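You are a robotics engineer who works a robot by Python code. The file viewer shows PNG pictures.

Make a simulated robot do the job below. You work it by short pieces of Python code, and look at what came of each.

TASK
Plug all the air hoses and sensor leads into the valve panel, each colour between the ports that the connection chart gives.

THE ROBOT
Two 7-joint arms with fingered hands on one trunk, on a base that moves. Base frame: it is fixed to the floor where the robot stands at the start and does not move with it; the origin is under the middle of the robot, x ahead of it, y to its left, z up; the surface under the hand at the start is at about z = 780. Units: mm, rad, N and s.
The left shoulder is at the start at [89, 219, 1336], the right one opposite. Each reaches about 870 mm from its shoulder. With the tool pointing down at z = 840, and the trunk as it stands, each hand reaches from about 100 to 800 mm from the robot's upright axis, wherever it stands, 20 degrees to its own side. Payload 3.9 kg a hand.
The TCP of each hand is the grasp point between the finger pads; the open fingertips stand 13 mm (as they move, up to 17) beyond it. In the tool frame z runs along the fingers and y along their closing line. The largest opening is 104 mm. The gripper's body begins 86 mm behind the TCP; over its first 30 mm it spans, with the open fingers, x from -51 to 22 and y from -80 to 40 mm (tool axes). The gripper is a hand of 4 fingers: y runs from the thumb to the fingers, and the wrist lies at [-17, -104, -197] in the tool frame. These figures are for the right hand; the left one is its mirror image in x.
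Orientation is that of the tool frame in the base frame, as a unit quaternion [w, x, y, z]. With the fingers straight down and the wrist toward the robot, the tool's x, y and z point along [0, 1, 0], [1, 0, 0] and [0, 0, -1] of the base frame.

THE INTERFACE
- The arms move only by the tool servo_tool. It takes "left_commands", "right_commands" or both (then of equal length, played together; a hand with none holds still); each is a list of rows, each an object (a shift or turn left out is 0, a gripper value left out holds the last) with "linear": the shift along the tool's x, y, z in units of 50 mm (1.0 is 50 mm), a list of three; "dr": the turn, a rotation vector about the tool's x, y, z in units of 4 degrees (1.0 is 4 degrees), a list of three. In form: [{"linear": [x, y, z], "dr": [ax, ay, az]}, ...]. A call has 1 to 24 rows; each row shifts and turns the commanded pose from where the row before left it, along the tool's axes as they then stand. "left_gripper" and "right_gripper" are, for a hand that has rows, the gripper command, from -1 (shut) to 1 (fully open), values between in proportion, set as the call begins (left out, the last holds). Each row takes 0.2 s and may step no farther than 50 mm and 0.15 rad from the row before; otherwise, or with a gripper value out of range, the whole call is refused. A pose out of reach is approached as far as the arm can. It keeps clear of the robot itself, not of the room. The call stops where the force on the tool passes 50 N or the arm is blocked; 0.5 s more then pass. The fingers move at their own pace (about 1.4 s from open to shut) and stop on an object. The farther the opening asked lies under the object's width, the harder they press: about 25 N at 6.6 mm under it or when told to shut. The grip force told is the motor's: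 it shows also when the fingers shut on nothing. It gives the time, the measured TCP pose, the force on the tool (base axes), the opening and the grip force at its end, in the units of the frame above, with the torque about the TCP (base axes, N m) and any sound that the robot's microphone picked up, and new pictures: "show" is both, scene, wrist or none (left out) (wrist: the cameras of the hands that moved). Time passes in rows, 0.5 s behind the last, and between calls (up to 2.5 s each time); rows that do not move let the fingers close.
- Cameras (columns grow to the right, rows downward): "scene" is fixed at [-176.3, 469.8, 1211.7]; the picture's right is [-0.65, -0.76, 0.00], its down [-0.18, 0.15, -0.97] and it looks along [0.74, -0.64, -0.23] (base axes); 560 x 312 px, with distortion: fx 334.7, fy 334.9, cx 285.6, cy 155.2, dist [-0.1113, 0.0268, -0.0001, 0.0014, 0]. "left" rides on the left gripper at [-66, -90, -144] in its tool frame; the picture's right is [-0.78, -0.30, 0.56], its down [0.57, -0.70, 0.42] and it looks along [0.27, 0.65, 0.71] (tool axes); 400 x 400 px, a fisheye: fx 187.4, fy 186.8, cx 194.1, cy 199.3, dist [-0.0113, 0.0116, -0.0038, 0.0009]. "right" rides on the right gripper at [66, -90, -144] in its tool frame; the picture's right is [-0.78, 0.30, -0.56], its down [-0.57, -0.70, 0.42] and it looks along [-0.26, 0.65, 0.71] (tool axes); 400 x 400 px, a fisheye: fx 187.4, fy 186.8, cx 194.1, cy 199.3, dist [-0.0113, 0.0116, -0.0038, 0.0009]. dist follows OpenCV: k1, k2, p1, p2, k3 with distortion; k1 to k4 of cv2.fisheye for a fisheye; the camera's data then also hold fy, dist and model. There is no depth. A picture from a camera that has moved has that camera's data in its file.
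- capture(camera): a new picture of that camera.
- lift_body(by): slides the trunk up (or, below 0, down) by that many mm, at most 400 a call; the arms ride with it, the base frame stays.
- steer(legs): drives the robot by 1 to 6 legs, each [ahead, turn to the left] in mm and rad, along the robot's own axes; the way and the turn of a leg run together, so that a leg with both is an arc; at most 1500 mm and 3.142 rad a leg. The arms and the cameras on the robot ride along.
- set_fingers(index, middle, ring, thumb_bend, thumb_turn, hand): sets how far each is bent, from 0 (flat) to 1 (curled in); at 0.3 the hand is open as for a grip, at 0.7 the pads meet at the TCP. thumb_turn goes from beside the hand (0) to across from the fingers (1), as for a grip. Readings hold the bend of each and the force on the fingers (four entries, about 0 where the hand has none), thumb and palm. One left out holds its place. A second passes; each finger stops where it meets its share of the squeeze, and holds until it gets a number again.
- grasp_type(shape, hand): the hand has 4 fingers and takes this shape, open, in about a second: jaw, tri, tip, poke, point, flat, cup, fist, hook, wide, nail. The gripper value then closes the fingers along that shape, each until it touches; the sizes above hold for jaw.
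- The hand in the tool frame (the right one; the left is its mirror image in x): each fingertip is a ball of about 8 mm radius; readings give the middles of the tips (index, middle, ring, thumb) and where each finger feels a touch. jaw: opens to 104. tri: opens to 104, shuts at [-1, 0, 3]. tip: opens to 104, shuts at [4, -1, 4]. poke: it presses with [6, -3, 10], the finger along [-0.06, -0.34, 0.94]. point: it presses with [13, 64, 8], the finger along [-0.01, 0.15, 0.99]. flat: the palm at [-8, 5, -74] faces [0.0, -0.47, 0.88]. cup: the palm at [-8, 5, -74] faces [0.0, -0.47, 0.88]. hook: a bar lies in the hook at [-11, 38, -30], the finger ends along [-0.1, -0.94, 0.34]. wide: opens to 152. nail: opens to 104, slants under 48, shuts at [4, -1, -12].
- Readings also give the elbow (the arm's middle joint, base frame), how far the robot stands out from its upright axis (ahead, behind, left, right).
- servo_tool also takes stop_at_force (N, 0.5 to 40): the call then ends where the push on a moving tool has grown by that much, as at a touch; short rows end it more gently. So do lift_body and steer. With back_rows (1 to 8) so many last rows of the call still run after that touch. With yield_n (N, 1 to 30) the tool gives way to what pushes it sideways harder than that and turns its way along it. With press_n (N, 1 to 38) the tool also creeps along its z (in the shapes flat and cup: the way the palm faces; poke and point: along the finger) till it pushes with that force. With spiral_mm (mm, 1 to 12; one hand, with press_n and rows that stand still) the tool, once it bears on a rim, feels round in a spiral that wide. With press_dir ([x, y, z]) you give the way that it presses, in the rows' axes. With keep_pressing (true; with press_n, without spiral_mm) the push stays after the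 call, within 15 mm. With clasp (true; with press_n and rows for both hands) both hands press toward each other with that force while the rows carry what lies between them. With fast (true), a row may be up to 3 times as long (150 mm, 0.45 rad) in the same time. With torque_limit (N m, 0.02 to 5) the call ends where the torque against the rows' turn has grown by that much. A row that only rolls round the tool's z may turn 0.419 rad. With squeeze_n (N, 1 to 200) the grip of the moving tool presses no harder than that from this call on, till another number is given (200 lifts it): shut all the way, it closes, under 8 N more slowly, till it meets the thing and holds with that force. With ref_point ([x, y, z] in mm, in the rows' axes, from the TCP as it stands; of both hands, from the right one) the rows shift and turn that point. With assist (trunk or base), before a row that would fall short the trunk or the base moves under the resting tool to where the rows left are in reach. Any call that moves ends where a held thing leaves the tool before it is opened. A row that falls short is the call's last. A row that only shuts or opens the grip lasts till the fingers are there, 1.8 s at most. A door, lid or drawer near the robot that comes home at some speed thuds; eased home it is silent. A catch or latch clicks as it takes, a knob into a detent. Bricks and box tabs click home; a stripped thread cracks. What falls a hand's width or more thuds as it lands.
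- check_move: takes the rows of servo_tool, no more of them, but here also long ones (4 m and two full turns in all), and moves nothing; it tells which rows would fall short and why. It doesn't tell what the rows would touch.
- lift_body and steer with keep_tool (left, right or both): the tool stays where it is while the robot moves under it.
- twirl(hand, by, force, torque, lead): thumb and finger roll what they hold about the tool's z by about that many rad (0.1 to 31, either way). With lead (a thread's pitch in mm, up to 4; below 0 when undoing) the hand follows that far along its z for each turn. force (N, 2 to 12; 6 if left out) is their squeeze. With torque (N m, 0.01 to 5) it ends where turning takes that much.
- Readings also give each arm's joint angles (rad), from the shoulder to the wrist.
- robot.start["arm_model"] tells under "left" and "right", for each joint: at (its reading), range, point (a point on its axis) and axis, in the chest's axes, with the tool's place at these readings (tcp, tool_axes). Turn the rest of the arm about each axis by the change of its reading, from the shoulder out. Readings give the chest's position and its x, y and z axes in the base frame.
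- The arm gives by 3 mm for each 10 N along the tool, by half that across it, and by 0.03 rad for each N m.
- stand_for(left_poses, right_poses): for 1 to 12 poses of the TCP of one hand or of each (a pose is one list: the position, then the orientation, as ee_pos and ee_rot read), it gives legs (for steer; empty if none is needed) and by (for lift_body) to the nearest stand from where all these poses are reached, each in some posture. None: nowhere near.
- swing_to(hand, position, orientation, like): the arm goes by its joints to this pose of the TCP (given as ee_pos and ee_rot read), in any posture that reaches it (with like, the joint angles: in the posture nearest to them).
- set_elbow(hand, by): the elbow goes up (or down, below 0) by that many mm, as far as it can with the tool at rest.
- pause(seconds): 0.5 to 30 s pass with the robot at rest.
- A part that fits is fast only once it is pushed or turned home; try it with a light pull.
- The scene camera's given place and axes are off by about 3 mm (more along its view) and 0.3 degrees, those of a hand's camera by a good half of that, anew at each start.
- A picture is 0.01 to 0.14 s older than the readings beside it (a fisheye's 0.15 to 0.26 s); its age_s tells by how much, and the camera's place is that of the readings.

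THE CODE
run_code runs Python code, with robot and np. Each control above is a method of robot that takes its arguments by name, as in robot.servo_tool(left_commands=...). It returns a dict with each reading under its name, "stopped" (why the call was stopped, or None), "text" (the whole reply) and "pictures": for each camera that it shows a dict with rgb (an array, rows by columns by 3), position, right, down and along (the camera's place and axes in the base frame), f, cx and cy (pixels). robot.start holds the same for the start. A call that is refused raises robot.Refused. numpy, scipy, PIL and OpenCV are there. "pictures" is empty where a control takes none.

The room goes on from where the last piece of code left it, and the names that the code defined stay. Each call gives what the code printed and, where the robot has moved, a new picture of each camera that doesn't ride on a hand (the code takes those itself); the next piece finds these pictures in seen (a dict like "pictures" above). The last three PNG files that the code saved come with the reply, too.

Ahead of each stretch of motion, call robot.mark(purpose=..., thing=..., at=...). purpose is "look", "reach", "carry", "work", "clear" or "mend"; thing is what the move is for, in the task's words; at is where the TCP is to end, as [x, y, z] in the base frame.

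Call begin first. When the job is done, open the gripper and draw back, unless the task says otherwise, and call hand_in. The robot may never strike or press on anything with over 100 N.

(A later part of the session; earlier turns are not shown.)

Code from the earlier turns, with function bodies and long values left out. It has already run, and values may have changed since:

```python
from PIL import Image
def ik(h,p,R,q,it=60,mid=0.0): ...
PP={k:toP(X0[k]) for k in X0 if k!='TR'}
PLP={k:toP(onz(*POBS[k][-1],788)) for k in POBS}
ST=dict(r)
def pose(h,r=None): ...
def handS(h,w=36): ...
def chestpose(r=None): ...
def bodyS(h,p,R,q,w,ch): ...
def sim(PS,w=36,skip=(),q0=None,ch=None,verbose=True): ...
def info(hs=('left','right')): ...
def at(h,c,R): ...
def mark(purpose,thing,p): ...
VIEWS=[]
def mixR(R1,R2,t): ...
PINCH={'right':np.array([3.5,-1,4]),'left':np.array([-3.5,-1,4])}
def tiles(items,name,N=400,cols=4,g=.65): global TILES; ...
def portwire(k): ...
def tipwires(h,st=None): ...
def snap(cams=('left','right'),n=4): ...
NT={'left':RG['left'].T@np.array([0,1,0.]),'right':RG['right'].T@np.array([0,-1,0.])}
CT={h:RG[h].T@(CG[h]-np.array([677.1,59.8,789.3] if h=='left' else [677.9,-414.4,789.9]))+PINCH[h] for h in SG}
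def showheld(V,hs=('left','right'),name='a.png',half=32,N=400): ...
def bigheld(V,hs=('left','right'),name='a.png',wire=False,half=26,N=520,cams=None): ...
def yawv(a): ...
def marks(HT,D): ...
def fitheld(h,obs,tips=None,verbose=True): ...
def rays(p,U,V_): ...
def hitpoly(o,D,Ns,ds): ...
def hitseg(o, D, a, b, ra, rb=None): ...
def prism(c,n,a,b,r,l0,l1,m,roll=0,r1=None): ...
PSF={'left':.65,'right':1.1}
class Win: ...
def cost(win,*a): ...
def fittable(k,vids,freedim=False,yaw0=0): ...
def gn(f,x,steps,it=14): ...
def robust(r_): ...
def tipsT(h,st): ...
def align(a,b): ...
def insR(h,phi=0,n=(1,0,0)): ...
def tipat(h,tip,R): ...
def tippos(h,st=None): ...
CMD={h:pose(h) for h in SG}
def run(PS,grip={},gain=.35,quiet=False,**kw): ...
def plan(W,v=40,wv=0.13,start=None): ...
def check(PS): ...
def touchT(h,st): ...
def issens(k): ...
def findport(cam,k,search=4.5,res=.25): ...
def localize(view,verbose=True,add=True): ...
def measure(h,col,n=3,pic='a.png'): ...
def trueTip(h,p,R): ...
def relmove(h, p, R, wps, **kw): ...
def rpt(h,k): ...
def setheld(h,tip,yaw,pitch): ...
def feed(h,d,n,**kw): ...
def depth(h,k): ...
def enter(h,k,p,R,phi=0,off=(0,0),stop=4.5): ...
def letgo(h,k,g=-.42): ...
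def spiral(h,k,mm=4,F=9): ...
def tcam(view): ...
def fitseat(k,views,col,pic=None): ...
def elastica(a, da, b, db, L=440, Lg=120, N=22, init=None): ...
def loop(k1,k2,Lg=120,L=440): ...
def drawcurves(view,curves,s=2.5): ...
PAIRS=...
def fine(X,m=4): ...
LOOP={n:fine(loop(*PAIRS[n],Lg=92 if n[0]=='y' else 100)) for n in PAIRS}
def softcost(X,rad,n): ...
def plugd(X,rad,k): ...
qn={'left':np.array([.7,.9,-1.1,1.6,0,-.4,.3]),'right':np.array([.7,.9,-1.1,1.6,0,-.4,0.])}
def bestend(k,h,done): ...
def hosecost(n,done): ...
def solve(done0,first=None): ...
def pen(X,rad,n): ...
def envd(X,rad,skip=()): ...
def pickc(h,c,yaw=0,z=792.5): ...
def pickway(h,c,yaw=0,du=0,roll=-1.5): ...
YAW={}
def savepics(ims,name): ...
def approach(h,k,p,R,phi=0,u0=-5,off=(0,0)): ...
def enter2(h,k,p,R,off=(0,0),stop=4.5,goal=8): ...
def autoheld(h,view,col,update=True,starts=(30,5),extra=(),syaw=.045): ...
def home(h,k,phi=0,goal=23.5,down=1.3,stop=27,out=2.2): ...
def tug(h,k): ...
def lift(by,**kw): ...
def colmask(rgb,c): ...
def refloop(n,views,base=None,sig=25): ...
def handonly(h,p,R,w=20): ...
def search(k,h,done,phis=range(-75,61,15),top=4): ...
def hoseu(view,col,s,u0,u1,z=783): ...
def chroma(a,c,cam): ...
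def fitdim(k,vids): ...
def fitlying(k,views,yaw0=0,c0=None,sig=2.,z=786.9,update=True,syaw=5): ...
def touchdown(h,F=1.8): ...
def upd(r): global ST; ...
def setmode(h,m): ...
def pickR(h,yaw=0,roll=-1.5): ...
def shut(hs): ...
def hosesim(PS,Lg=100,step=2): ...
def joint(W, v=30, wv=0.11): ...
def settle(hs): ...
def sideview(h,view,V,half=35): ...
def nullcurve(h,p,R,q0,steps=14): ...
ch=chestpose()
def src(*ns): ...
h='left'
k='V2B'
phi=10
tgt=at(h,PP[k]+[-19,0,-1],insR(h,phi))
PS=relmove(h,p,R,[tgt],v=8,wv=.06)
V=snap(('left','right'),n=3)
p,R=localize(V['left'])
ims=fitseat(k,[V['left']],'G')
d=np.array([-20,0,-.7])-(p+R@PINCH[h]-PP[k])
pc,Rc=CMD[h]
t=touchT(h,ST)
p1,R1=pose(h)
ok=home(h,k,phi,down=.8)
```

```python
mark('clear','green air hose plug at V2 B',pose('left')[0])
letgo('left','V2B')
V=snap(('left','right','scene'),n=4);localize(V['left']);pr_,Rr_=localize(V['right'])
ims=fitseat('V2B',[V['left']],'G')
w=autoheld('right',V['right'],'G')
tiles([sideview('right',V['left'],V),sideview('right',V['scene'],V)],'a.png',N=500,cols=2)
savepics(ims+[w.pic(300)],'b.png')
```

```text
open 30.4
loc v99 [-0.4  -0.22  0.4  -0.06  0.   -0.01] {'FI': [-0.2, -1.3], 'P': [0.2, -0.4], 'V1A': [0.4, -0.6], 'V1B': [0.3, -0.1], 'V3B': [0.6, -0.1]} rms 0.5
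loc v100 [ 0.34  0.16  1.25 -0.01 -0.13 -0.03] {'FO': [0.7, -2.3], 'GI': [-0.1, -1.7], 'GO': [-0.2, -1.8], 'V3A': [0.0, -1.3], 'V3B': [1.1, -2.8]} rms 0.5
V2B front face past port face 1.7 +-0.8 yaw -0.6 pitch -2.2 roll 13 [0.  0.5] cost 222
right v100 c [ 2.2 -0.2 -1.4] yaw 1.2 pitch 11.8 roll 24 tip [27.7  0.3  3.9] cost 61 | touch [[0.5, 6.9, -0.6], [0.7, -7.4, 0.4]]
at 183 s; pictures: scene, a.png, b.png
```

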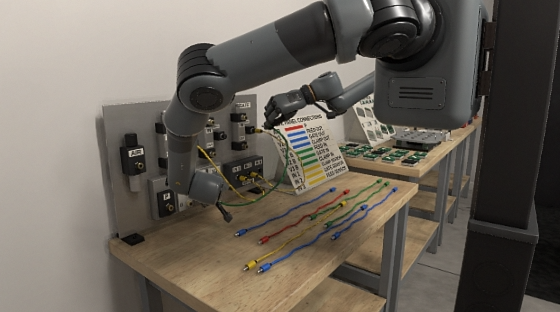

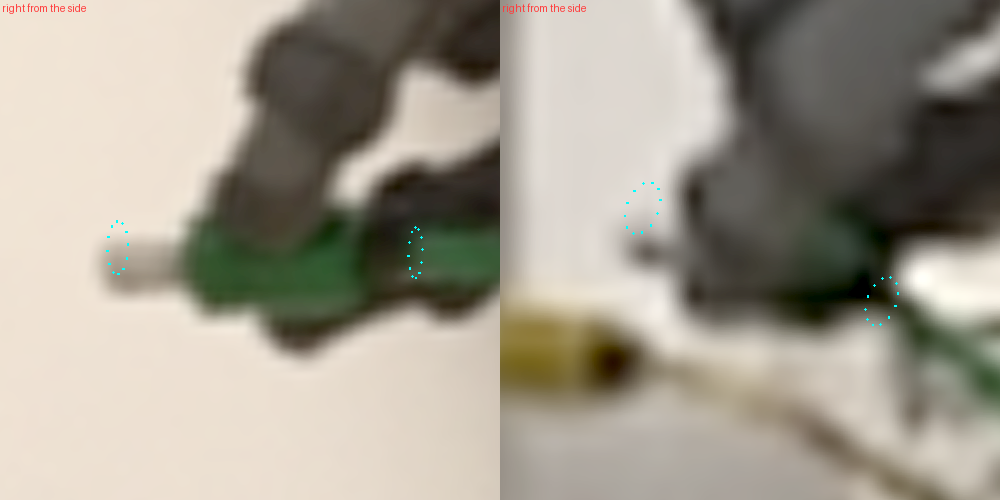

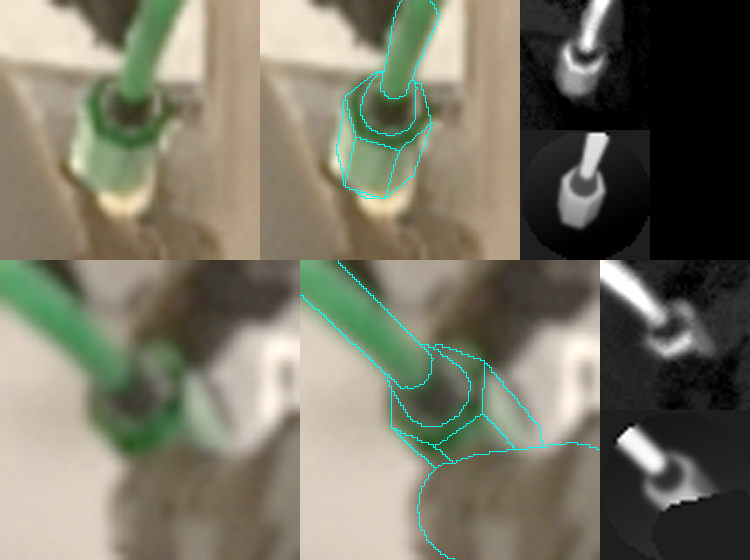

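```python
setheld('right',[27.7,0.3,1.8],1,8.5)
DONE=['y0','yC']
for n_ in ['yC']: refloop(n_,[V['scene'],V['right']])
pl,Rl=CMD['left']
Rr=insR('right',0)
Wl=[(pl+[-14,0,14],Rl),(pl+[-55,40,30],Rl),(pl+[-100,105,40],Rl)]
Wr=[tipat('right',PP['GI']+[-55,3,-2],mixR(CMD['right'][1],Rr,.7)),tipat('right',PP['GI']+[-24,0,0],Rr),tipat('right',PP['GI']+[-8,0,0],Rr)]
print(trueTip('right',*CMD['right'])[0]-PP['GI'])
PS=joint({'left':Wl,'right':Wr},v=22,wv=.08)
sim(PS,w=30,skip=('V2B','GI'));check(PS)
drawcurves(V['scene'],[(LOOP['yC'],(255,0,0)),(LOOP['y0'],(255,0,255)),(fine(loop(*PAIRS['gG'],Lg=100)),(0,255,255))]).save('a.png')
print(fine(loop(*PAIRS['gG'],Lg=100))[::6].round().astype(int).tolist())
```

```text
yC [ -3. -34.   1.  -4.   7. -11.  -7. -12.  -3.] [[682, -74, 1027], [631, -84, 998], [597, -103, 947], [583, -121, 901], [578, -155, 867], [579, -211, 847], [594, -261, 846], [630, -280, 862], [682, -282, 874]]
[-84.56531216  15.26628035 -15.26095679]
left n 9 ikerr 0 margin (np.float64(0.34), 0, 7) q [ 1.11  1.21 -1.95  1.55 -1.95 -0.63  2.59] [('~yC', (-16.9, 2, 45)), ('V2A', (12.9, 0, 36)), ('mani', (21.9, 0, 0)), ('V1B', (26.5, 0, 10))]
right n 9 ikerr 0 margin (np.float64(0.28), 0, 4) q [ 1.34  1.33 -1.67  2.04  0.29 -0.24  0.52] [('Gcyl', (35.7, 8, 36)), ('GS', (39.1, 8, 10)), ('~y0', (45.0, 8, 10)), ('Gsens', (56.2, 8, 10))]
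arm-arm (194, 0)
check: every row is in reach
[[682, -128, 845], [653, -133, 844], [626, -146, 842], [603, -165, 845], [585, -188, 852], [574, -212, 865], [568, -236, 883], [568, -256, 905], [572, -273, 930], [579, -286, 956], [589, -296, 983], [601, -304, 1009], [617, -310, 1035], [637, -314, 1057], [663, -316, 1074]]
at 183 s; pictures: scene, a.png
```

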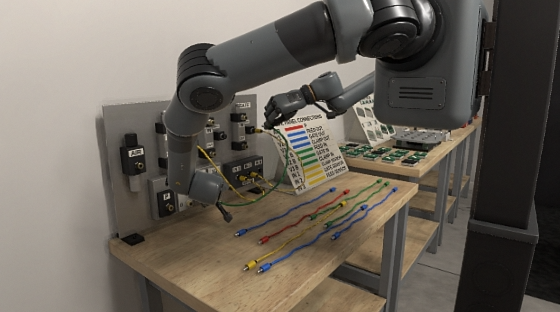

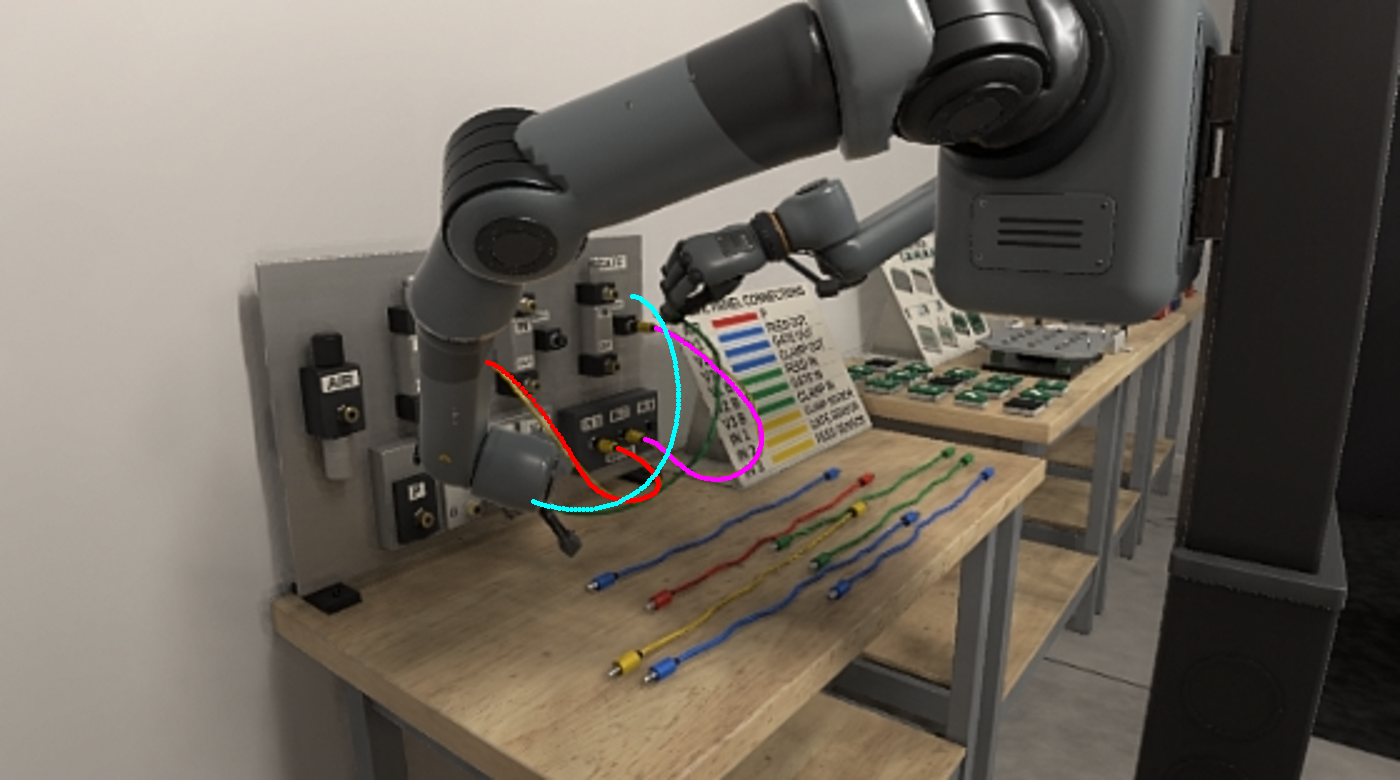

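```python
for wl in ([[-6,0,15],[-25,55,22],[-70,130,35]],[[-10,3,14],[-28,45,16],[-65,120,25]],[[-20,2,8],[-42,40,10],[-80,120,25]]):
    Wl=[(pl+d,Rl) for d in wl]
    PS=joint({'left':Wl,'right':Wr},v=22,wv=.08)
    sim({'left':PS['left']},w=30,skip=())
    o=[]
    for p_,R_ in PS['left']:
        X,rad,nh=bodyS('left',p_,R_,np.array(ST['left_joint angles']),30,chestpose());D=envd(X[:nh],rad[:nh]);o.append((round(D['~yC'].min()),round(D['V2B'].min())))
    print(o)
```

```text
left n 10 ikerr 0 margin (np.float64(0.27), 9, 7) q [ 1.16  1.15 -2.    1.4  -2.01 -0.69  2.74] [('~yC', (-6.0, 2, 45)), ('V2B', (5.4, 0, 0)), ('V2A', (11.2, 0, 36)), ('mani', (19.7, 0, 0))]
arm-arm (181, 1)
[(2, 5), (-4, 6), (-6, 9), (-1, 8), (14, 24), (23, 42), (38, 61), (52, 81), (65, 100), (71, 111)]
left n 9 ikerr 0 margin (np.float64(0.28), 8, 7) q [ 1.14  1.11 -1.98  1.37 -2.   -0.68  2.72] [('~yC', (-5.9, 2, 45)), ('V2B', (3.9, 2, 0)), ('V2A', (12.4, 0, 36)), ('mani', (21.0, 0, 0))]
arm-arm (182, 1)
[(1, 5), (-4, 8), (-6, 4), (2, 9), (14, 26), (28, 46), (44, 66), (59, 87), (66, 97)]
left n 9 ikerr 0 margin (np.float64(0.32), 8, 7) q [ 1.12  1.15 -1.98  1.42 -1.99 -0.68  2.68] [('~yC', (-13.2, 2, 44)), ('V2B', (2.8, 2, 0)), ('V2A', (14.9, 0, 36)), ('mani', (24.5, 0, 0))]
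arm-arm (184, 1)
[(0, 4), (-10, 5), (-13, 3), (-2, 14), (12, 32), (27, 52), (42, 73), (57, 94), (65, 104)]
at 183 s; pictures: none, as the robot has not moved
```

```python
Wl=[(pl+d,Rl) for d in [[-6,0,15],[-25,55,22],[-70,130,35]]]
PS=joint({'left':Wl,'right':Wr},v=22,wv=.08)
mark('carry','green air hose, second plug to GATE IN',Wr[-1][0])
r=run(PS);info()
h='right';k='GI';phi=0
V=snap(('left','right','scene'),n=4);localize(V['left']);p,R=localize(V['right'])
ct,nt=CT[h].copy(),NT[h].copy()
w=autoheld(h,V[h],'G');print('tip-port',(trueTip(h,p,R)[0]-PP[k]).round(1),trueTip(h,p,R)[1].round(3))
its=[sideview(h,V['left'],V),sideview(h,V['scene'],V)]
its=[(c,cc,hf,wi+portwire(k),lab) for c,cc,hf,wi,lab in its]
tiles(its,'a.png',N=500,cols=2)
savepics([w.pic(300)],'b.png')
```

```text
left end err [-0.7 -0.8 -0.2] [ 0.04 -0.07  0.04]
right end err [-0.7  0.2 -1.2] [-0.03 -0.09  0.01]
left pinch [628.    2.2 877.1] F [-0.2  0.1 -0.7] w 30.9 gf 0.1 tips [-8.6, 21.9, 3.5] [0.1, -23.6, 2.6] ff [0.0, 0.0, 0.0, 0.0, 0.0, 0.0] q [ 1.16  1.16 -2.    1.41 -2.01 -0.68  2.74]
right pinch [ 676.9 -316.5 1078.8] F [ 0.5  0.4 -0.1] w 10.5 gf 11.6 tips [8.4, 12.0, 4.6] [1.0, -12.8, 1.7] ff [10.5, 0.0, 0.0, 0.0, 10.4, 0.1] q [ 1.33  1.33 -1.66  2.04  0.3  -0.25  0.51]
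loc v102 [-0.18  0.16  0.89 -0.04 -0.07  0.02] {'AIR': [-0.3, -1.2], 'V1B': [-0.2, -0.9], 'V2A': [-0.1, -1.1], 'V3B': [0.1, -1.4]} rms 0.2
loc v103 [-0.36  0.19  0.3   0.06 -0.03  0.01] {'FI': [-1.2, -0.4], 'FO': [-0.3, -0.6], 'GO': [-0.4, 0.2]} rms 0.4
right v103 c [ 3.1  0.5 -1.3] yaw 1.6 pitch 10.3 roll 15 tip [28.7  1.2  3.4] cost 43 | touch [[-0.2, 8.1, -0.9], [0.1, -6.4, 1.1]]
tip-port [-7.8  1.3  0.5] [0.999 0.01  0.033]
at 186 s; pictures: scene, a.png, b.png
```

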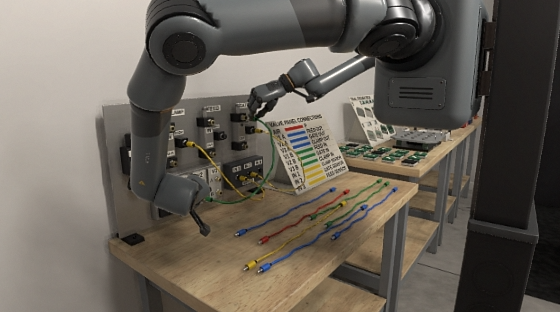

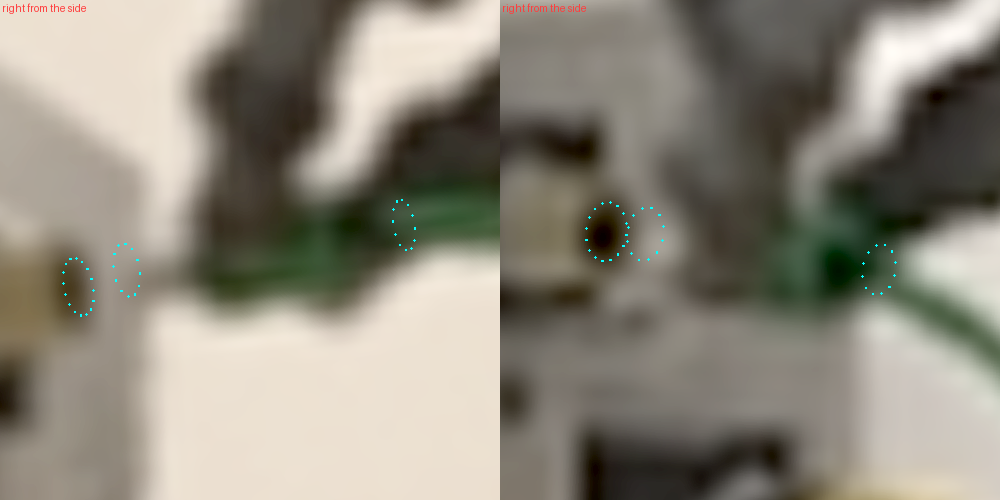

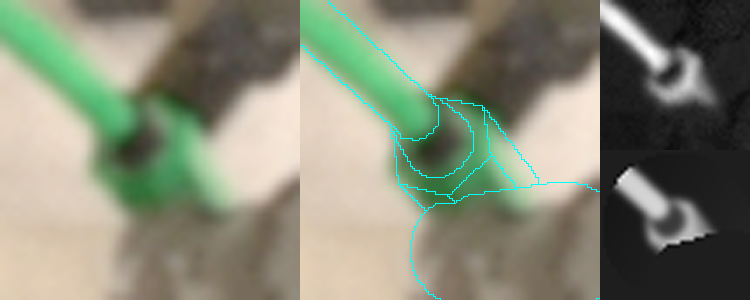

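```python
setheld(h,[28.3,0.8,2.0],1.3,8.5);print((trueTip(h,p,R)[0]-PP[k]).round(1))
mark('work','green air hose plug into GATE IN',tipat(h,PP[k]+[13,0,0],insR(h,phi))[0])
ok=enter2(h,k,p,R);print('in',ok)
if ok:
    ok=home(h,k,phi);print('snap',ok)
    if ok: print('held',tug(h,k))
```

```text
[-8.4  0.9 -0.7]
>> stopped in row 9 (right hand): the force on the tool changed by as much as was asked; the commanded pose now lies on the row's line, as far along as the tool got
right tip-port (reading) [ 3.1 -1.6  0.5] n [1.    0.003 0.002] F [-0.7  0.7 -0.1] T [ 0.01 -0.   -0.03] gf 18.8 ff [16.6, 0.1, 0.0, 0.0, 16.8, 0.1] touch [[5.8, 7.0, 2.7], None, None, [-0.6, -6.5, 2.6]]
in False
at 188 s; pictures: scene
```

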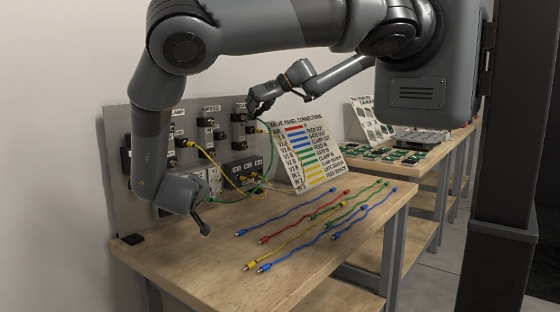

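```python
V=snap(('left','right','scene'),n=4);localize(V['left']);p,R=localize(V['right'])
ct,nt=CT[h].copy(),NT[h].copy()
w=autoheld(h,V[h],'G');print('tip-port',(trueTip(h,p,R)[0]-PP[k]).round(1),trueTip(h,p,R)[1].round(3))
its=[sideview(h,V['left'],V),sideview(h,V['scene'],V)]
its=[(c,cc,hf,wi+portwire(k),lab) for c,cc,hf,wi,lab in its]
tiles(its,'a.png',N=500,cols=2)
savepics([w.pic(300)],'b.png');print(CMD[h][0]-pose(h)[0])
```

```text
loc v105 [ 0.24  0.25  0.23 -0.04  0.04  0.04] {'AIR': [-0.3, -0.1], 'FI': [-1.4, 0.1], 'V1B': [-0.6, -0.2], 'V2A': [-0.8, -0.3], 'V3B': [-0.2, -0.3]} rms 0.2
loc v106 [ 0.22  0.23  0.72  0.07 -0.06  0.01] {'FI': [-0.2, -0.9], 'FO': [-0.0, -1.6], 'GO': [-0.1, -1.2]} rms 0.3
right v106 c [ 3.1 -0.4 -2. ] yaw 5.6 pitch 7.6 roll 18 tip [28.7  2.1  1.4] cost 43 | touch [[-0.8, 8.2, 0.8], [1.3, -6.4, 2.9]]
tip-port [ 3.7 -0.   0.6] [ 0.997  0.078 -0.014]
[0. 0. 0.]
at 188 s; pictures: a.png, b.png
```

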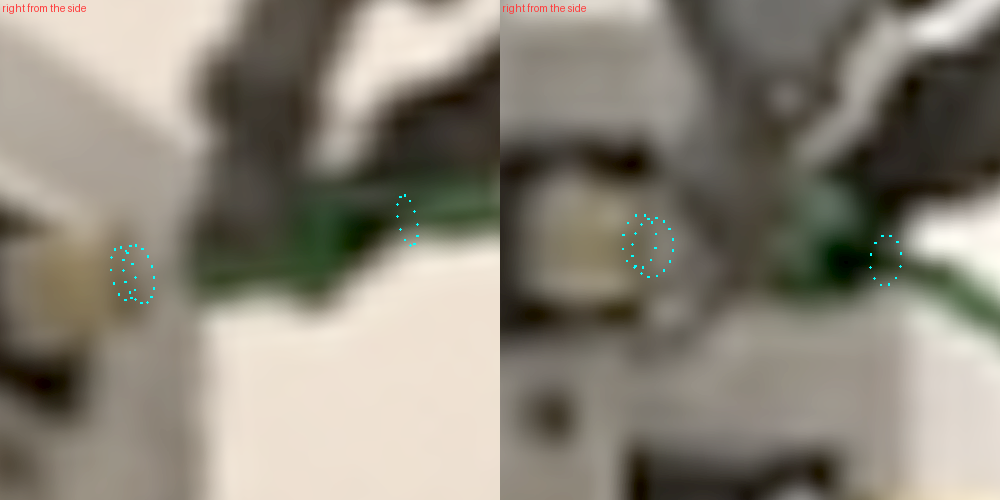

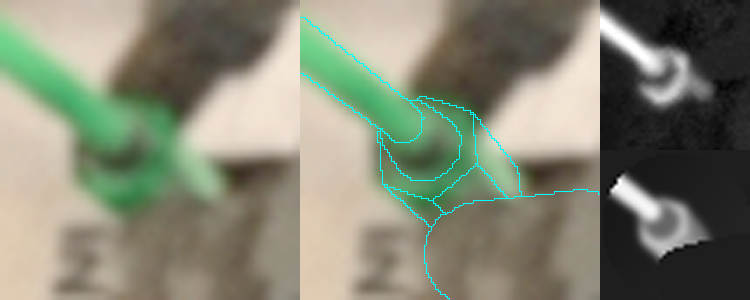

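```python
r=feed(h,[5,1.8,-.7],2,stop_at_force=9);rpt(h,k)
if depth(h,k)>5:
    ok=home(h,k,phi,down=1.0);print('snap',ok)
    if ok: print('held',tug(h,k))
```

```text
right tip-port (reading) [6.8 3.2 0.2] n [ 0.997  0.08  -0.015] F [-5.4 -0.3  0.4] T [-0.02  0.01 -0.06] gf 25.0 ff [16.9, 0.1, 0.0, 0.0, 17.7, 0.1] touch [[5.9, 6.2, 2.9], None, None, [0.9, -7.8, 2.5]]
>> heard: snap
right tip-port (reading) [16.3  2.6 -0.9] n [ 0.996  0.084 -0.015] F [-10.7  -1.8   1.8] T [ 0.03  0.03 -0.05] gf 25.0 ff [26.0, 0.1, 0.0, 0.1, 27.6, 0.1] touch [[6.4, 6.4, 3.2], None, None, [0.6, -8.0, 2.6]]
snap True
right tip-port (reading) [14.8  2.4 -1.2] n [ 0.997  0.078 -0.011] F [ 0.6 -1.   3. ] T [ 0.02  0.02 -0.02] gf 24.9 ff [23.8, 0.1, 0.0, 0.1, 24.9, 0.0] touch [[5.6, 5.7, 3.0], None, None, [0.6, -7.8, 3.5]]
right tip-port (reading) [14.4  2.3 -1.5] n [ 0.997  0.078 -0.011] F [ 3.1 -0.7  2.3] T [-0.01 -0.03 -0.05] gf 25.1 ff [23.3, 0.0, 0.0, 0.0, 24.0, 0.0] touch [[6.3, 6.4, 2.5], None, None, [-0.3, -8.2, 2.5]]
held True
at 192 s; pictures: scene
```

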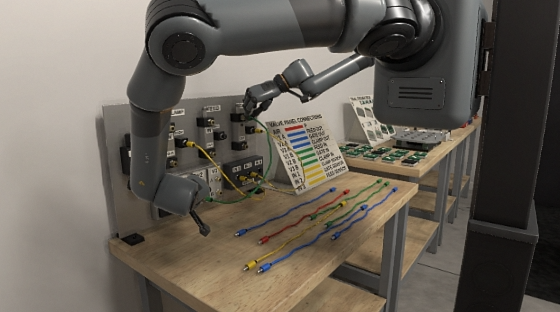

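```python
mark('clear','green air hose plug at GATE IN',pose(h)[0])
letgo(h,k);DONE=['y0','yC','gG']
V=snap(('left','right','scene'),n=4);localize(V['left']);p,R=localize(V['right'])
ims=fitseat(k,[V['right']],'G')
vs=[V['scene'],V['left'],V['right']]
print(PAIRS['gG'])
for n_ in DONE: refloop(n_,vs) if n_!='gG' else None
import inspect;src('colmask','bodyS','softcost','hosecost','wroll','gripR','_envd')
```

```text
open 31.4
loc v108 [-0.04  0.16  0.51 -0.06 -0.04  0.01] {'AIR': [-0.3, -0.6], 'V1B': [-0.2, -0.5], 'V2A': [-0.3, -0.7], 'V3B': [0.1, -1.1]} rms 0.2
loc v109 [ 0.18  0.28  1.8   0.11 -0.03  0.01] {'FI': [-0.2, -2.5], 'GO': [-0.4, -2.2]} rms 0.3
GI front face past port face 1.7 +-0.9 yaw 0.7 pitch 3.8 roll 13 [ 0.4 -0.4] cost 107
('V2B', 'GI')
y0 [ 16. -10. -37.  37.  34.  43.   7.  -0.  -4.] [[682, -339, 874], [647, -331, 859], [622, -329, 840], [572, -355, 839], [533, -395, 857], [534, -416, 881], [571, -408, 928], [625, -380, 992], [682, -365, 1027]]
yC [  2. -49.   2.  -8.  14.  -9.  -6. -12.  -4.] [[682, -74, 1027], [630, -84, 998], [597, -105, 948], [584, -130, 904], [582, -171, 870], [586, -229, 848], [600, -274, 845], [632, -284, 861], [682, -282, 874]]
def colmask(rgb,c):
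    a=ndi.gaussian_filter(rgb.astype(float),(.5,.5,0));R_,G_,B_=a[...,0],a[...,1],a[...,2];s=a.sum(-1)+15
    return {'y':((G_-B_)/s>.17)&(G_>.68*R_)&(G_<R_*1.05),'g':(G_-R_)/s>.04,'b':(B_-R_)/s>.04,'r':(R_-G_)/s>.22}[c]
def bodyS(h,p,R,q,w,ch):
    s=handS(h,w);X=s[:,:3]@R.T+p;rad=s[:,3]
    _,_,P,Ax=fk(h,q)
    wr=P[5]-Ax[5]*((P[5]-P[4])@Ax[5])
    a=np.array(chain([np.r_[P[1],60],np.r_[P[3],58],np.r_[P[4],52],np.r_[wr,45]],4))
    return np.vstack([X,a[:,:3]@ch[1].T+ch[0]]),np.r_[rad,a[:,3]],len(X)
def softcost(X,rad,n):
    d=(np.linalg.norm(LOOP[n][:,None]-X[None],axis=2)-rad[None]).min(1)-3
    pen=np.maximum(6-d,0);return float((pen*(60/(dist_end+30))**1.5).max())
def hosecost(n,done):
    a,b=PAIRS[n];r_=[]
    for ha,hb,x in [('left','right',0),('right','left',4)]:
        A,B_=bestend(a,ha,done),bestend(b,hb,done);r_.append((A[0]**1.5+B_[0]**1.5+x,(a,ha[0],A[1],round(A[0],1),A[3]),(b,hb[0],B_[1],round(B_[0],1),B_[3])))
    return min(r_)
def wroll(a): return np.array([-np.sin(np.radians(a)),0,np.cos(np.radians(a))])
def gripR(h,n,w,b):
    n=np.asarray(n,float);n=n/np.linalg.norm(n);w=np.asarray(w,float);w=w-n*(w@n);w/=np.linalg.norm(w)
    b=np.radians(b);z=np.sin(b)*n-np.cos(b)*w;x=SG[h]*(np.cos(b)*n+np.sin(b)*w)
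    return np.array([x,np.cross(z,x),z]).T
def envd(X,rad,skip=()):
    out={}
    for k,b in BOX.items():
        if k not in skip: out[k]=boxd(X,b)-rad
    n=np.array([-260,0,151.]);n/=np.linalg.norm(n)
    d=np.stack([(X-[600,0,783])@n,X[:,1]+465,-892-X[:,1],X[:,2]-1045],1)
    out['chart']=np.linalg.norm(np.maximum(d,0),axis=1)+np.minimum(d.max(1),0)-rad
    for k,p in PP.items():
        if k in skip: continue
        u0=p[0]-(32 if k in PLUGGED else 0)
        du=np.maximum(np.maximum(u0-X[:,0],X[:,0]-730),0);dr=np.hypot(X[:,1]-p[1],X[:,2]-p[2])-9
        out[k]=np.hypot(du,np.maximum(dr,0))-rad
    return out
at 193 s; pictures: scene
```

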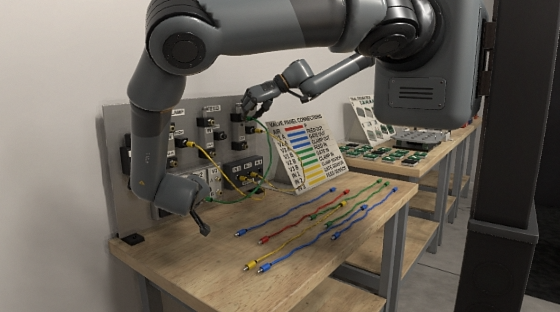

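```python
refloop('gG',vs)
C3=[(LOOP['yC'],(255,0,0)),(LOOP['y0'],(255,0,255)),(LOOP['gG'],(0,255,255))]
drawcurves(V['scene'],C3).save('a.png')
Image.fromarray(np.hstack([np.array(drawcurves(V[c],C3,2)) for c in ('left','right')])).save('b.png')
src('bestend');print(PLP,YAW)
```

```text
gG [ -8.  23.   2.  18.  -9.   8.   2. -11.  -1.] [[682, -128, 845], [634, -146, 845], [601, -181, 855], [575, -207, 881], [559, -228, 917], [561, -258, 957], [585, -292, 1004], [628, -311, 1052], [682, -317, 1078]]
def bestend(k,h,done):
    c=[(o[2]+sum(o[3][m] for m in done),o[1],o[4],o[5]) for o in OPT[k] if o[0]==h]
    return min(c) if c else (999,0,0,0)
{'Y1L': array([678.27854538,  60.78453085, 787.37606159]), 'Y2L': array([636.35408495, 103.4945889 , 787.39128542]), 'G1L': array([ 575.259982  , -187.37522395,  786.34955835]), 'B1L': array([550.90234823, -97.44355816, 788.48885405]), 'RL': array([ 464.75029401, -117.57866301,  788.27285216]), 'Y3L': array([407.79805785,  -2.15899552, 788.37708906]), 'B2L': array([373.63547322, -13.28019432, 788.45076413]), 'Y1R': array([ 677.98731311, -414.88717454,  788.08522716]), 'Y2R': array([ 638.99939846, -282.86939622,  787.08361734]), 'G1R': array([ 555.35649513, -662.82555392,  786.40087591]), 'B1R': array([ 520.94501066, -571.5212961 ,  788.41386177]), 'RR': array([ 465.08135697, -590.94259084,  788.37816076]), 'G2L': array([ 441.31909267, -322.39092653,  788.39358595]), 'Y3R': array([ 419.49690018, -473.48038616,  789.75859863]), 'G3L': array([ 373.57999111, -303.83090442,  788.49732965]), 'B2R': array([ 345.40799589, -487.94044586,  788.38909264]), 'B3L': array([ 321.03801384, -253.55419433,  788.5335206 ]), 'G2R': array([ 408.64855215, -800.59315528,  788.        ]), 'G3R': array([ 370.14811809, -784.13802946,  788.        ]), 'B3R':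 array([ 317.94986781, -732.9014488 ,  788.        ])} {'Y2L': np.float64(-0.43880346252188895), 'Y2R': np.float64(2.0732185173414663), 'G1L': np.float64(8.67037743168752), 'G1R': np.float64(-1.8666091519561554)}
at 193 s; pictures: a.png, b.png
```

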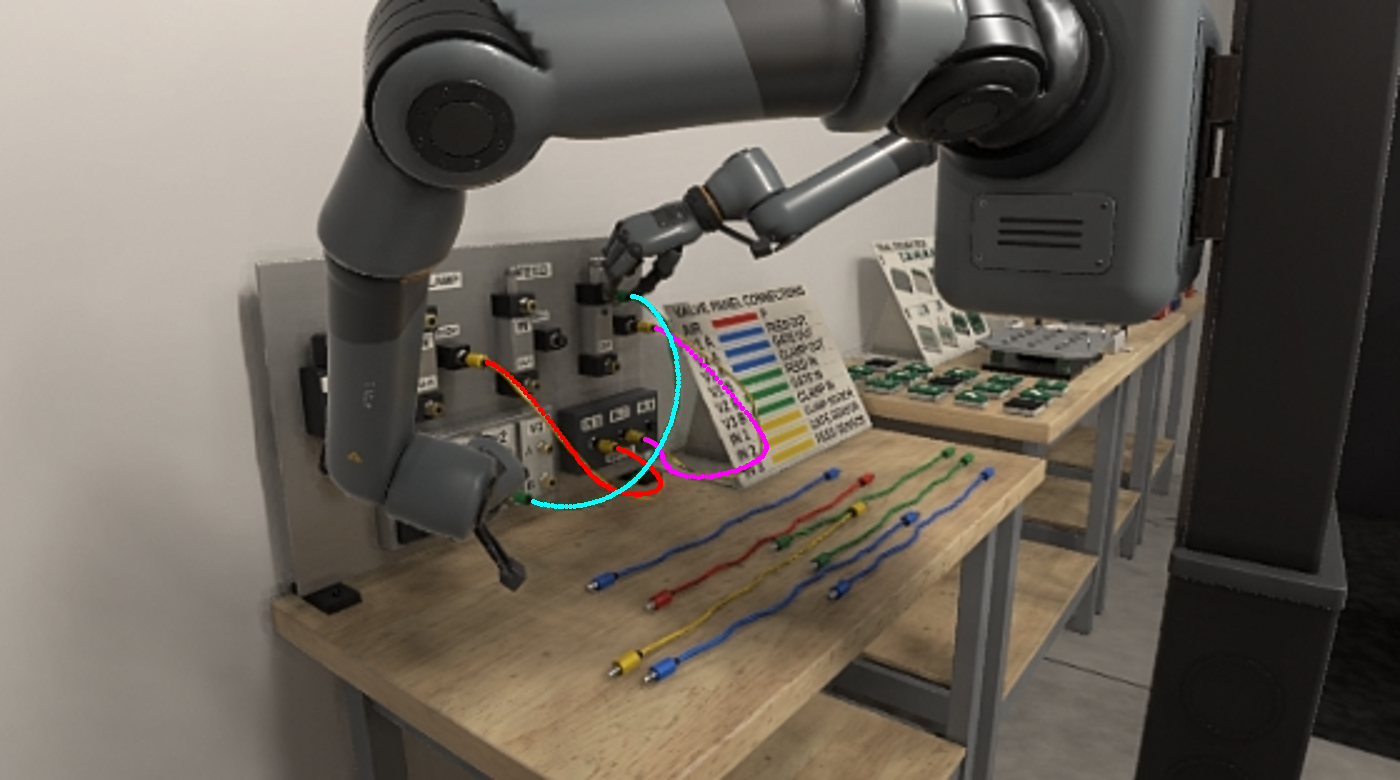

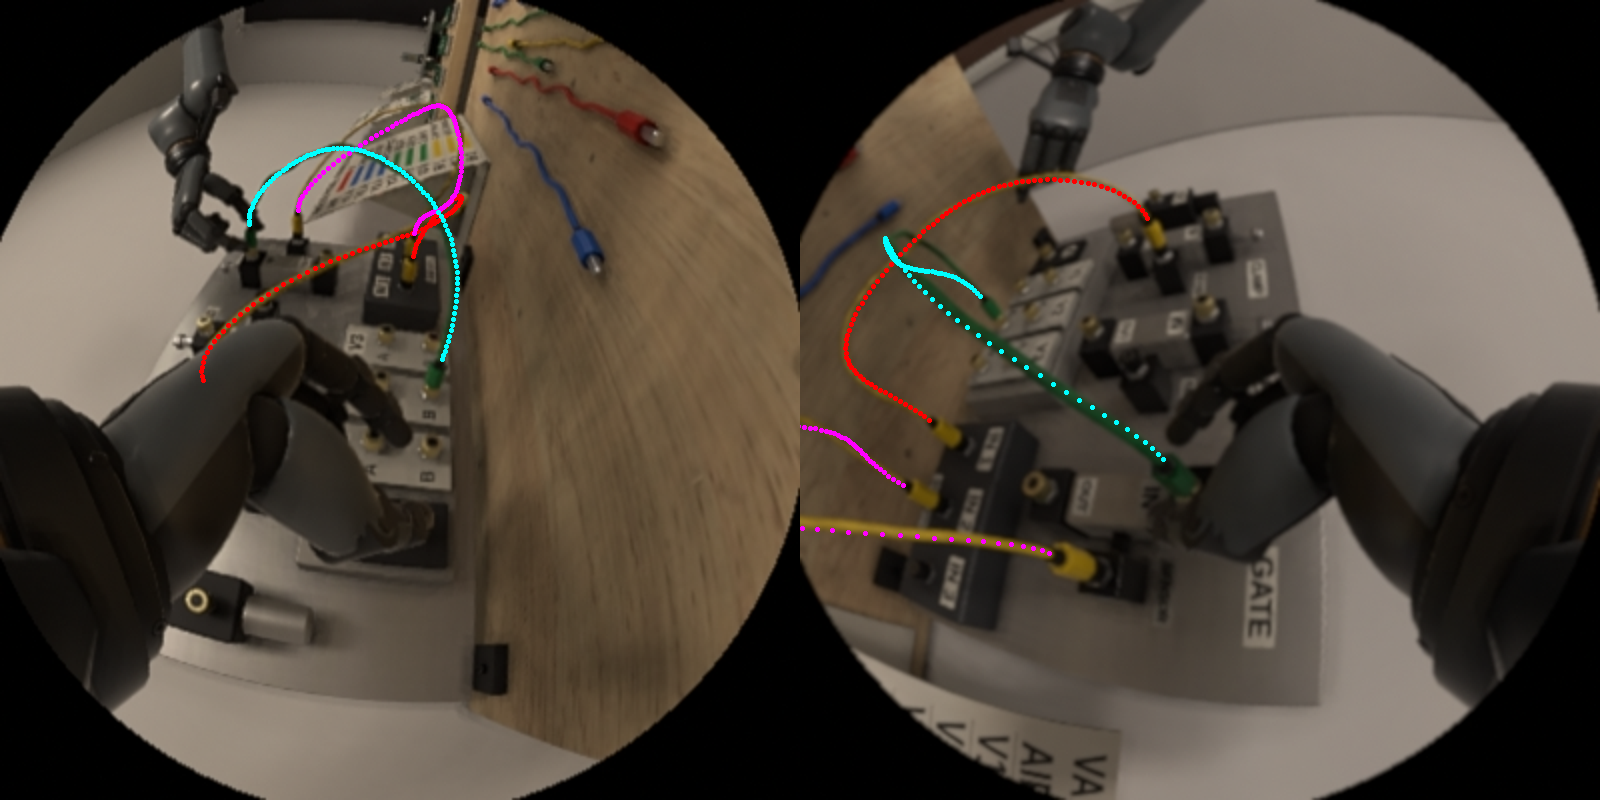

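```python
refloop('y0',[V['left'],V['right'],VIEWS[99],VIEWS[100],VIEWS[102]],sig=14)
import time;t0=time.time()
for k_,h_ in [('V2A','left'),('GO','right'),('AIR','left'),('P','right'),('P','left'),('AIR','right'),('V3B','left'),('V3B','right'),('CI','left'),('CI','right'),('V1B','left'),('FI','right')]:
    search(k_,h_,DONE,top=2)
print(time.time()-t0)
solve(set(DONE))
```

```text
y0 [ 33. -13. -56. -16.  28.  64.  -0.  -1.  -6.] [[682, -339, 874], [632, -334, 861], [589, -335, 844], [555, -362, 837], [558, -398, 840], [586, -415, 852], [613, -405, 903], [639, -379, 983], [682, -365, 1027]]
V2A left (np.float64(1.6), -45, 'static 0.0 hard 18 ik 0 m 0.93', [(np.float64(0.1), [-0.88, -0.32, 0.34], 21), (np.float64(0.1), [-0.72, -0.26, 0.64], 21)])
V2A left (np.float64(2.1), -60, 'static 0.0 hard 9 ik 0 m 0.93', [(np.float64(0.1), [-0.72, -0.26, 0.64], 15), (np.float64(0.2), [-0.77, 0.0, 0.64], 15)])
GO right (np.float64(2.6), -75, 'static 0.0 hard 17 ik 0 m 0.60', [(np.float64(0.1), [-0.77, 0.64, 0.0], 26), (np.float64(0.1), [-0.72, 0.6, 0.34], 26)])
GO right (np.float64(3.0), -60, 'static 0.0 hard 17 ik 0 m 0.76', [(np.float64(1.0), [-0.5, 0.87, 0.0], 26), (np.float64(1.0), [-0.47, 0.81, 0.34], 26)])
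AIR left (np.float64(0.0), 0, 'static 0.0 hard 18 ik 0 m 0.94', [(np.float64(0.0), [-1.0, 0.0, 0.0], 27), (np.float64(0.0), [-0.94, -0.34, 0.0], 27)])
AIR left (np.float64(0.5), -15, 'static 0.0 hard 18 ik 0 m 0.81', [(np.float64(0.0), [-1.0, 0.0, 0.0], 27), (np.float64(0.0), [-0.94, -0.34, 0.0], 27)])
P right (np.float64(0.5), -15, 'static 0.0 hard 18 ik 0 m 0.26', [(np.float64(0.0), [-1.0, 0.0, 0.0], 27), (np.float64(0.0), [-0.94, -0.34, 0.0], 27)])
P right (np.float64(1.0), -30, 'static 0.0 hard 18 ik 35 m 0.00', [(np.float64(0.0), [-1.0, 0.0, 0.0], 27), (np.float64(0.0), [-0.94, -0.34, 0.0], 27)])
P left (np.float64(0.0), 0, 'static 0.0 hard 18 ik 0 m 1.22', [(np.float64(0.0), [-1.0, 0.0, 0.0], 27), (np.float64(0.0), [-0.94, -0.34, 0.0], 27)])
P left (np.float64(0.5), -15, 'static 0.0 hard 18 ik 0 m 1.08', [(np.float64(0.0), [-1.0, 0.0, 0.0], 27), (np.float64(0.0), [-0.94, -0.34, 0.0], 27)])
AIR right (np.float64(0.0), 0, 'static 0.0 hard 19 ik 0 m 0.34', [(np.float64(0.0), [-1.0, 0.0, 0.0], 27), (np.float64(0.0), [-0.94, -0.34, 0.0], 27)])
AIR right (np.float64(0.5), -15, 'static 0.0 hard 19 ik 0 m 0.21', [(np.float64(0.0), [-1.0, 0.0, 0.0], 27), (np.float64(0.0), [-0.94, -0.34, 0.0], 27)])
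V3B left (np.float64(1.3), -30, 'static 0.0 hard 16 ik 0 m 0.94', [(np.float64(0.3), [-0.47, 0.17, 0.87], 24), (np.float64(0.3), [-0.38, 0.32, 0.87], 24)])
V3B left (np.float64(2.7), -45, 'static 0.0 hard 15 ik 0 m 0.84', [(np.float64(1.2), [-0.38, 0.32, 0.87], 23), (np.float64(1.5), [-0.25, 0.43, 0.87], 23)])
V3B right (np.float64(5.3), 30, 'static 0.0 hard 11 ik 0 m 0.64', [(np.float64(4.3), [-0.72, -0.6, 0.34], 27), (np.float64(4.8), [-0.47, -0.81, 0.34], 25)])
V3B right (np.float64(10.2), 15, 'static 1.1 hard 8 ik 0 m 0.69', [(np.float64(7.5), [-0.47, -0.81, 0.34], 24), (np.float64(8.1), [-0.72, 0.26, 0.64], 24)])
CI left (np.float64(0.0), 0, 'static 0.0 hard 17 ik 0 m 0.62', [(np.float64(0.0), [-1.0, 0.0, 0.0], 26), (np.float64(0.0), [-0.94, -0.34, 0.0], 26)])
CI left (np.float64(0.5), -15, 'static 0.0 hard 17 ik 0 m 0.49', [(np.float64(0.0), [-1.0, 0.0, 0.0], 26), (np.float64(0.0), [-0.94, -0.34, 0.0], 26)])
CI right (np.float64(0.0), 0, 'static 0.0 hard 18 ik 0 m 0.75', [(np.float64(0.0), [-1.0, 0.0, 0.0], 26), (np.float64(0.0), [-0.94, -0.34, 0.0], 26)])
CI right (np.float64(0.5), -15, 'static 0.0 hard 18 ik 0 m 0.69', [(np.float64(0.0), [-1.0, 0.0, 0.0], 26), (np.float64(0.0), [-0.94, -0.34, 0.0], 26)])
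V1B left (np.float64(0.0), 0, 'static 0.0 hard 9 ik 0 m 1.17', [(np.float64(0.0), [-1.0, 0.0, 0.0], 21), (np.float64(0.0), [-0.94, 0.0, 0.34], 21)])
V1B left (np.float64(0.5), 15, 'static 0.0 hard 8 ik 0 m 1.07', [(np.float64(0.0), [-1.0, 0.0, 0.0], 24), (np.float64(0.0), [-0.94, -0.34, 0.0], 24)])
FI right (np.float64(0.0), 0, 'static 0.0 hard 18 ik 0 m 0.66', [(np.float64(0.0), [-1.0, 0.0, 0.0], 26), (np.float64(0.0), [-0.94, -0.34, 0.0], 26)])
FI right (np.float64(0.5), -15, 'static 0.0 hard 18 ik 0 m 0.67', [(np.float64(0.0), [-1.0, 0.0, 0.0], 26), (np.float64(0.0), [-0.94, -0.34, 0.0], 26)])
59.93479561805725
None 22
   ('gF', ('V1B', 'l', 0, 0.0, 0), ('FI', 'r', 0, 0.0, 0))
   ('r', ('AIR', 'l', 0, 0.0, 0), ('P', 'r', -30, 1.0, 0))
   ('gC', ('CI', 'l', 0, 0.0, 0), ('V3B', 'r', 30, 1.9, 0))
   ('bG', ('V2A', 'l', -30, 1.0, 0), ('GO', 'r', -60, 2.0, 0))
   ('bF', ('V1A', 'l', 15, 0.5, 0), ('FO', 'r', -45, 2.7, 0))
   ('bC', ('CO', 'r', -45, 1.7, 0), ('V3A', 'l', -60, 2.0, 0))
   ('yF', ('FS', 'l', 0, 0.3, 0), ('IN3', 'r', 0, 0.0, 0))
at 193 s; pictures: none, as the robot has not moved
```

```python
for f_ in (['b','r'],['r','b'],['r','g','b'],['b','g','r']): solve(set(DONE),first=f_)
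pics=[fitlying('B1L',[V['left'],V['scene']],sig=3),fitlying('RL',[V['left'],V['scene']],sig=3)]
savepics(pics,'a.png')
ch=chestpose()
for key,hh in [('B1L','left'),('B1R','right'),('RL','left'),('RR','right')]:
    for roll in (-1.5,10,20):
        R_=pickR(hh,YAW.get(key,0),roll);p_,_=at(hh,pickc(hh,PLP[key],YAW.get(key,0)),R_)
        q,e,mg,_=ik(hh,ch[1].T@(p_-ch[0]),ch[1].T@R_,qn[hh],mid=.03)
        X,rad,nh=bodyS(hh,p_,R_,q,24,ch);D=envd(X,rad)
        print(key,roll,'ik',round(e),round(mg,2),q.round(1),sorted([(round(v.min()),k_,int(v.argmin())) for k_,v in D.items()])[:4])
```

```text
['b', 'r'] 23
   ('bG', ('V2A', 'l', -30, 1.0, 0), ('GO', 'r', -60, 2.0, 0))
   ('r', ('AIR', 'l', 0, 0.0, 0), ('P', 'r', -30, 1.0, 0))
   ('gC', ('CI', 'r', 0, 0.0, 0), ('V3B', 'l', -15, 0.5, 0))
   ('gF', ('V1B', 'l', 0, 0.4, 0), ('FI', 'r', 0, 0.0, 0))
   ('bF', ('V1A', 'l', 15, 0.5, 0), ('FO', 'r', -45, 2.7, 0))
   ('bC', ('CO', 'r', -45, 1.7, 0), ('V3A', 'l', -60, 2.0, 0))
   ('yF', ('FS', 'l', 0, 0.3, 0), ('IN3', 'r', 0, 0.0, 0))
['r', 'b'] 23
   ('r', ('AIR', 'l', 0, 0.0, 0), ('P', 'r', -30, 1.0, 0))
   ('bG', ('V2A', 'l', -30, 1.0, 0), ('GO', 'r', -60, 2.0, 0))
   ('gC', ('CI', 'r', 0, 0.0, 0), ('V3B', 'l', -15, 0.5, 0))
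   ('gF', ('V1B', 'l', 0, 0.4, 0), ('FI', 'r', 0, 0.0, 0))
   ('bF', ('V1A', 'l', 15, 0.5, 0), ('FO', 'r', -45, 2.7, 0))
   ('bC', ('CO', 'r', -45, 1.7, 0), ('V3A', 'l', -60, 2.0, 0))
   ('yF', ('FS', 'l', 0, 0.3, 0), ('IN3', 'r', 0, 0.0, 0))
['r', 'g', 'b'] 22
   ('r', ('AIR', 'l', 0, 0.0, 0), ('P', 'r', -30, 1.0, 0))
   ('gC', ('CI', 'l', 0, 0.0, 0), ('V3B', 'r', 30, 1.9, 0))
   ('bG', ('V2A', 'l', -30, 1.0, 0), ('GO', 'r', -60, 2.0, 0))
   ('gF', ('V1B', 'l', 0, 0.4, 0), ('FI', 'r', 0, 0.0, 0))
   ('bF', ('V1A', 'l', 15, 0.5, 0), ('FO', 'r', -45, 2.7, 0))
   ('bC', ('CO', 'r', -45, 1.7, 0), ('V3A', 'l', -60, 2.0, 0))
   ('yF', ('FS', 'l', 0, 0.3, 0), ('IN3', 'r', 0, 0.0, 0))
['b', 'g', 'r'] 24
   ('bG', ('V2A', 'l', -30, 1.0, 0), ('GO', 'r', -60, 2.0, 0))
   ('gF', ('V1B', 'l', 0, 0.0, 0), ('FI', 'r', 0, 0.0, 0))
   ('r', ('AIR', 'l', 0, 0.0, 0), ('P', 'r', -30, 1.0, 0))
   ('gC', ('CI', 'l', 0, 0.0, 0), ('V3B', 'r', -15, 2.9, 0))
   ('bF', ('V1A', 'l', 15, 0.5, 0), ('FO', 'r', -45, 2.7, 0))
   ('bC', ('CO', 'r', -45, 1.7, 0), ('V3A', 'l', -60, 2.0, 0))
   ('yF', ('FS', 'l', 0, 0.3, 0), ('IN3', 'r', 0, 0.0, 0))
Traceback (most recent call last):
  File "code109", line 2, in <module>
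    pics=[fitlying('B1L',[V['left'],V['scene']],sig=3),fitlying('RL',[V['left'],V['scene']],sig=3)]
          ~~~~~~~~^^^^^^^^^^^^^^^^^^^^^^^^^^^^^^^^^^^^
  File "code75", line 5, in fitlying
    wins=[Win(tcam(v),c0,k[0],half=22) for v in views]
          ~~~^^^^^^^^^^^^^^^^^^^^^^^^^
  File "code29", line 38, in __init__
    s.rgb=cam['rgb'][s.v0:s.v0+s.n,s.u0:s.u0+s.n];s.y=chroma(s.rgb,col,cam).ravel();s.w=np.ones(s.n**2);s.occ=np.full(len(s.D),np.inf);s.psf=PSF[cam['cam']]
                                                                                                                                             ~~~^^^^^^^^^^^^
KeyError: 'scene'
at 193 s; pictures: none, as the robot has not moved
```

```python
print(PSF);vl=[V['left'],VIEWS[99]]
pics=[fitlying('B1L',vl,sig=3),fitlying('RL',[V['left']],sig=3)]
savepics(pics,'a.png')
ch=chestpose()
for key,hh in [('B1L','left'),('B1R','right'),('RL','left'),('RR','right')]:
    for roll in (-1.5,10,20):
        R_=pickR(hh,YAW.get(key,0),roll);p_,_=at(hh,pickc(hh,PLP[key],YAW.get(key,0)),R_)
        q,e,mg,_=ik(hh,ch[1].T@(p_-ch[0]),ch[1].T@R_,qn[hh],mid=.03)
        X,rad,nh=bodyS(hh,p_,R_,q,24,ch);D=envd(X,rad)
        print(key,roll,'ik',round(e),round(mg,2),q.round(1),sorted([(round(v.min()),k_,int(v.argmin())) for k_,v in D.items()])[:4])
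print(np.round(handS('left',24)).astype(int).tolist())
```

```text
{'left': 0.65, 'right': 1.1}
Traceback (most recent call last):
  File "code75", line 15, in fitlying
    x,e,C=gn(f,[0,0,0,yaw0,0,-.1],[.4,.4,.3,1.2,.04,.04]);f(x)
          ~~^^^^^^^^^^^^^^^^^^^^^^^^^^^^^^^^^^^^^^^^^^^^^
  File "code30", line 4, in gn
    x=np.array(x,float);steps=np.array(steps,float);r0=f(x);lam=.1
                                                       ~^^^
  File "code75", line 13, in f
    r_,reg=w.model(c0+x[:3],ndir(h,x[3]),np.radians(30),x[4:6],dm);res+=[robust(r_),[np.sqrt(reg/.06)]]
           ~~~~~~~^^^^^^^^^^^^^^^^^^^^^^^^^^^^^^^^^^^^^^^^^^^^^^^^
  File "code29", line 59, in model
    co=np.linalg.lstsq(np.vstack([A2*W,Rg]),np.r_[s.y*s.w,np.zeros(nb+3)],rcond=None)[0]
                                                  ~~~^~~~
ValueError: operands could not be broadcast together with shapes (5859,) (8649,)
at 193 s; pictures: none, as the robot has not moved
```

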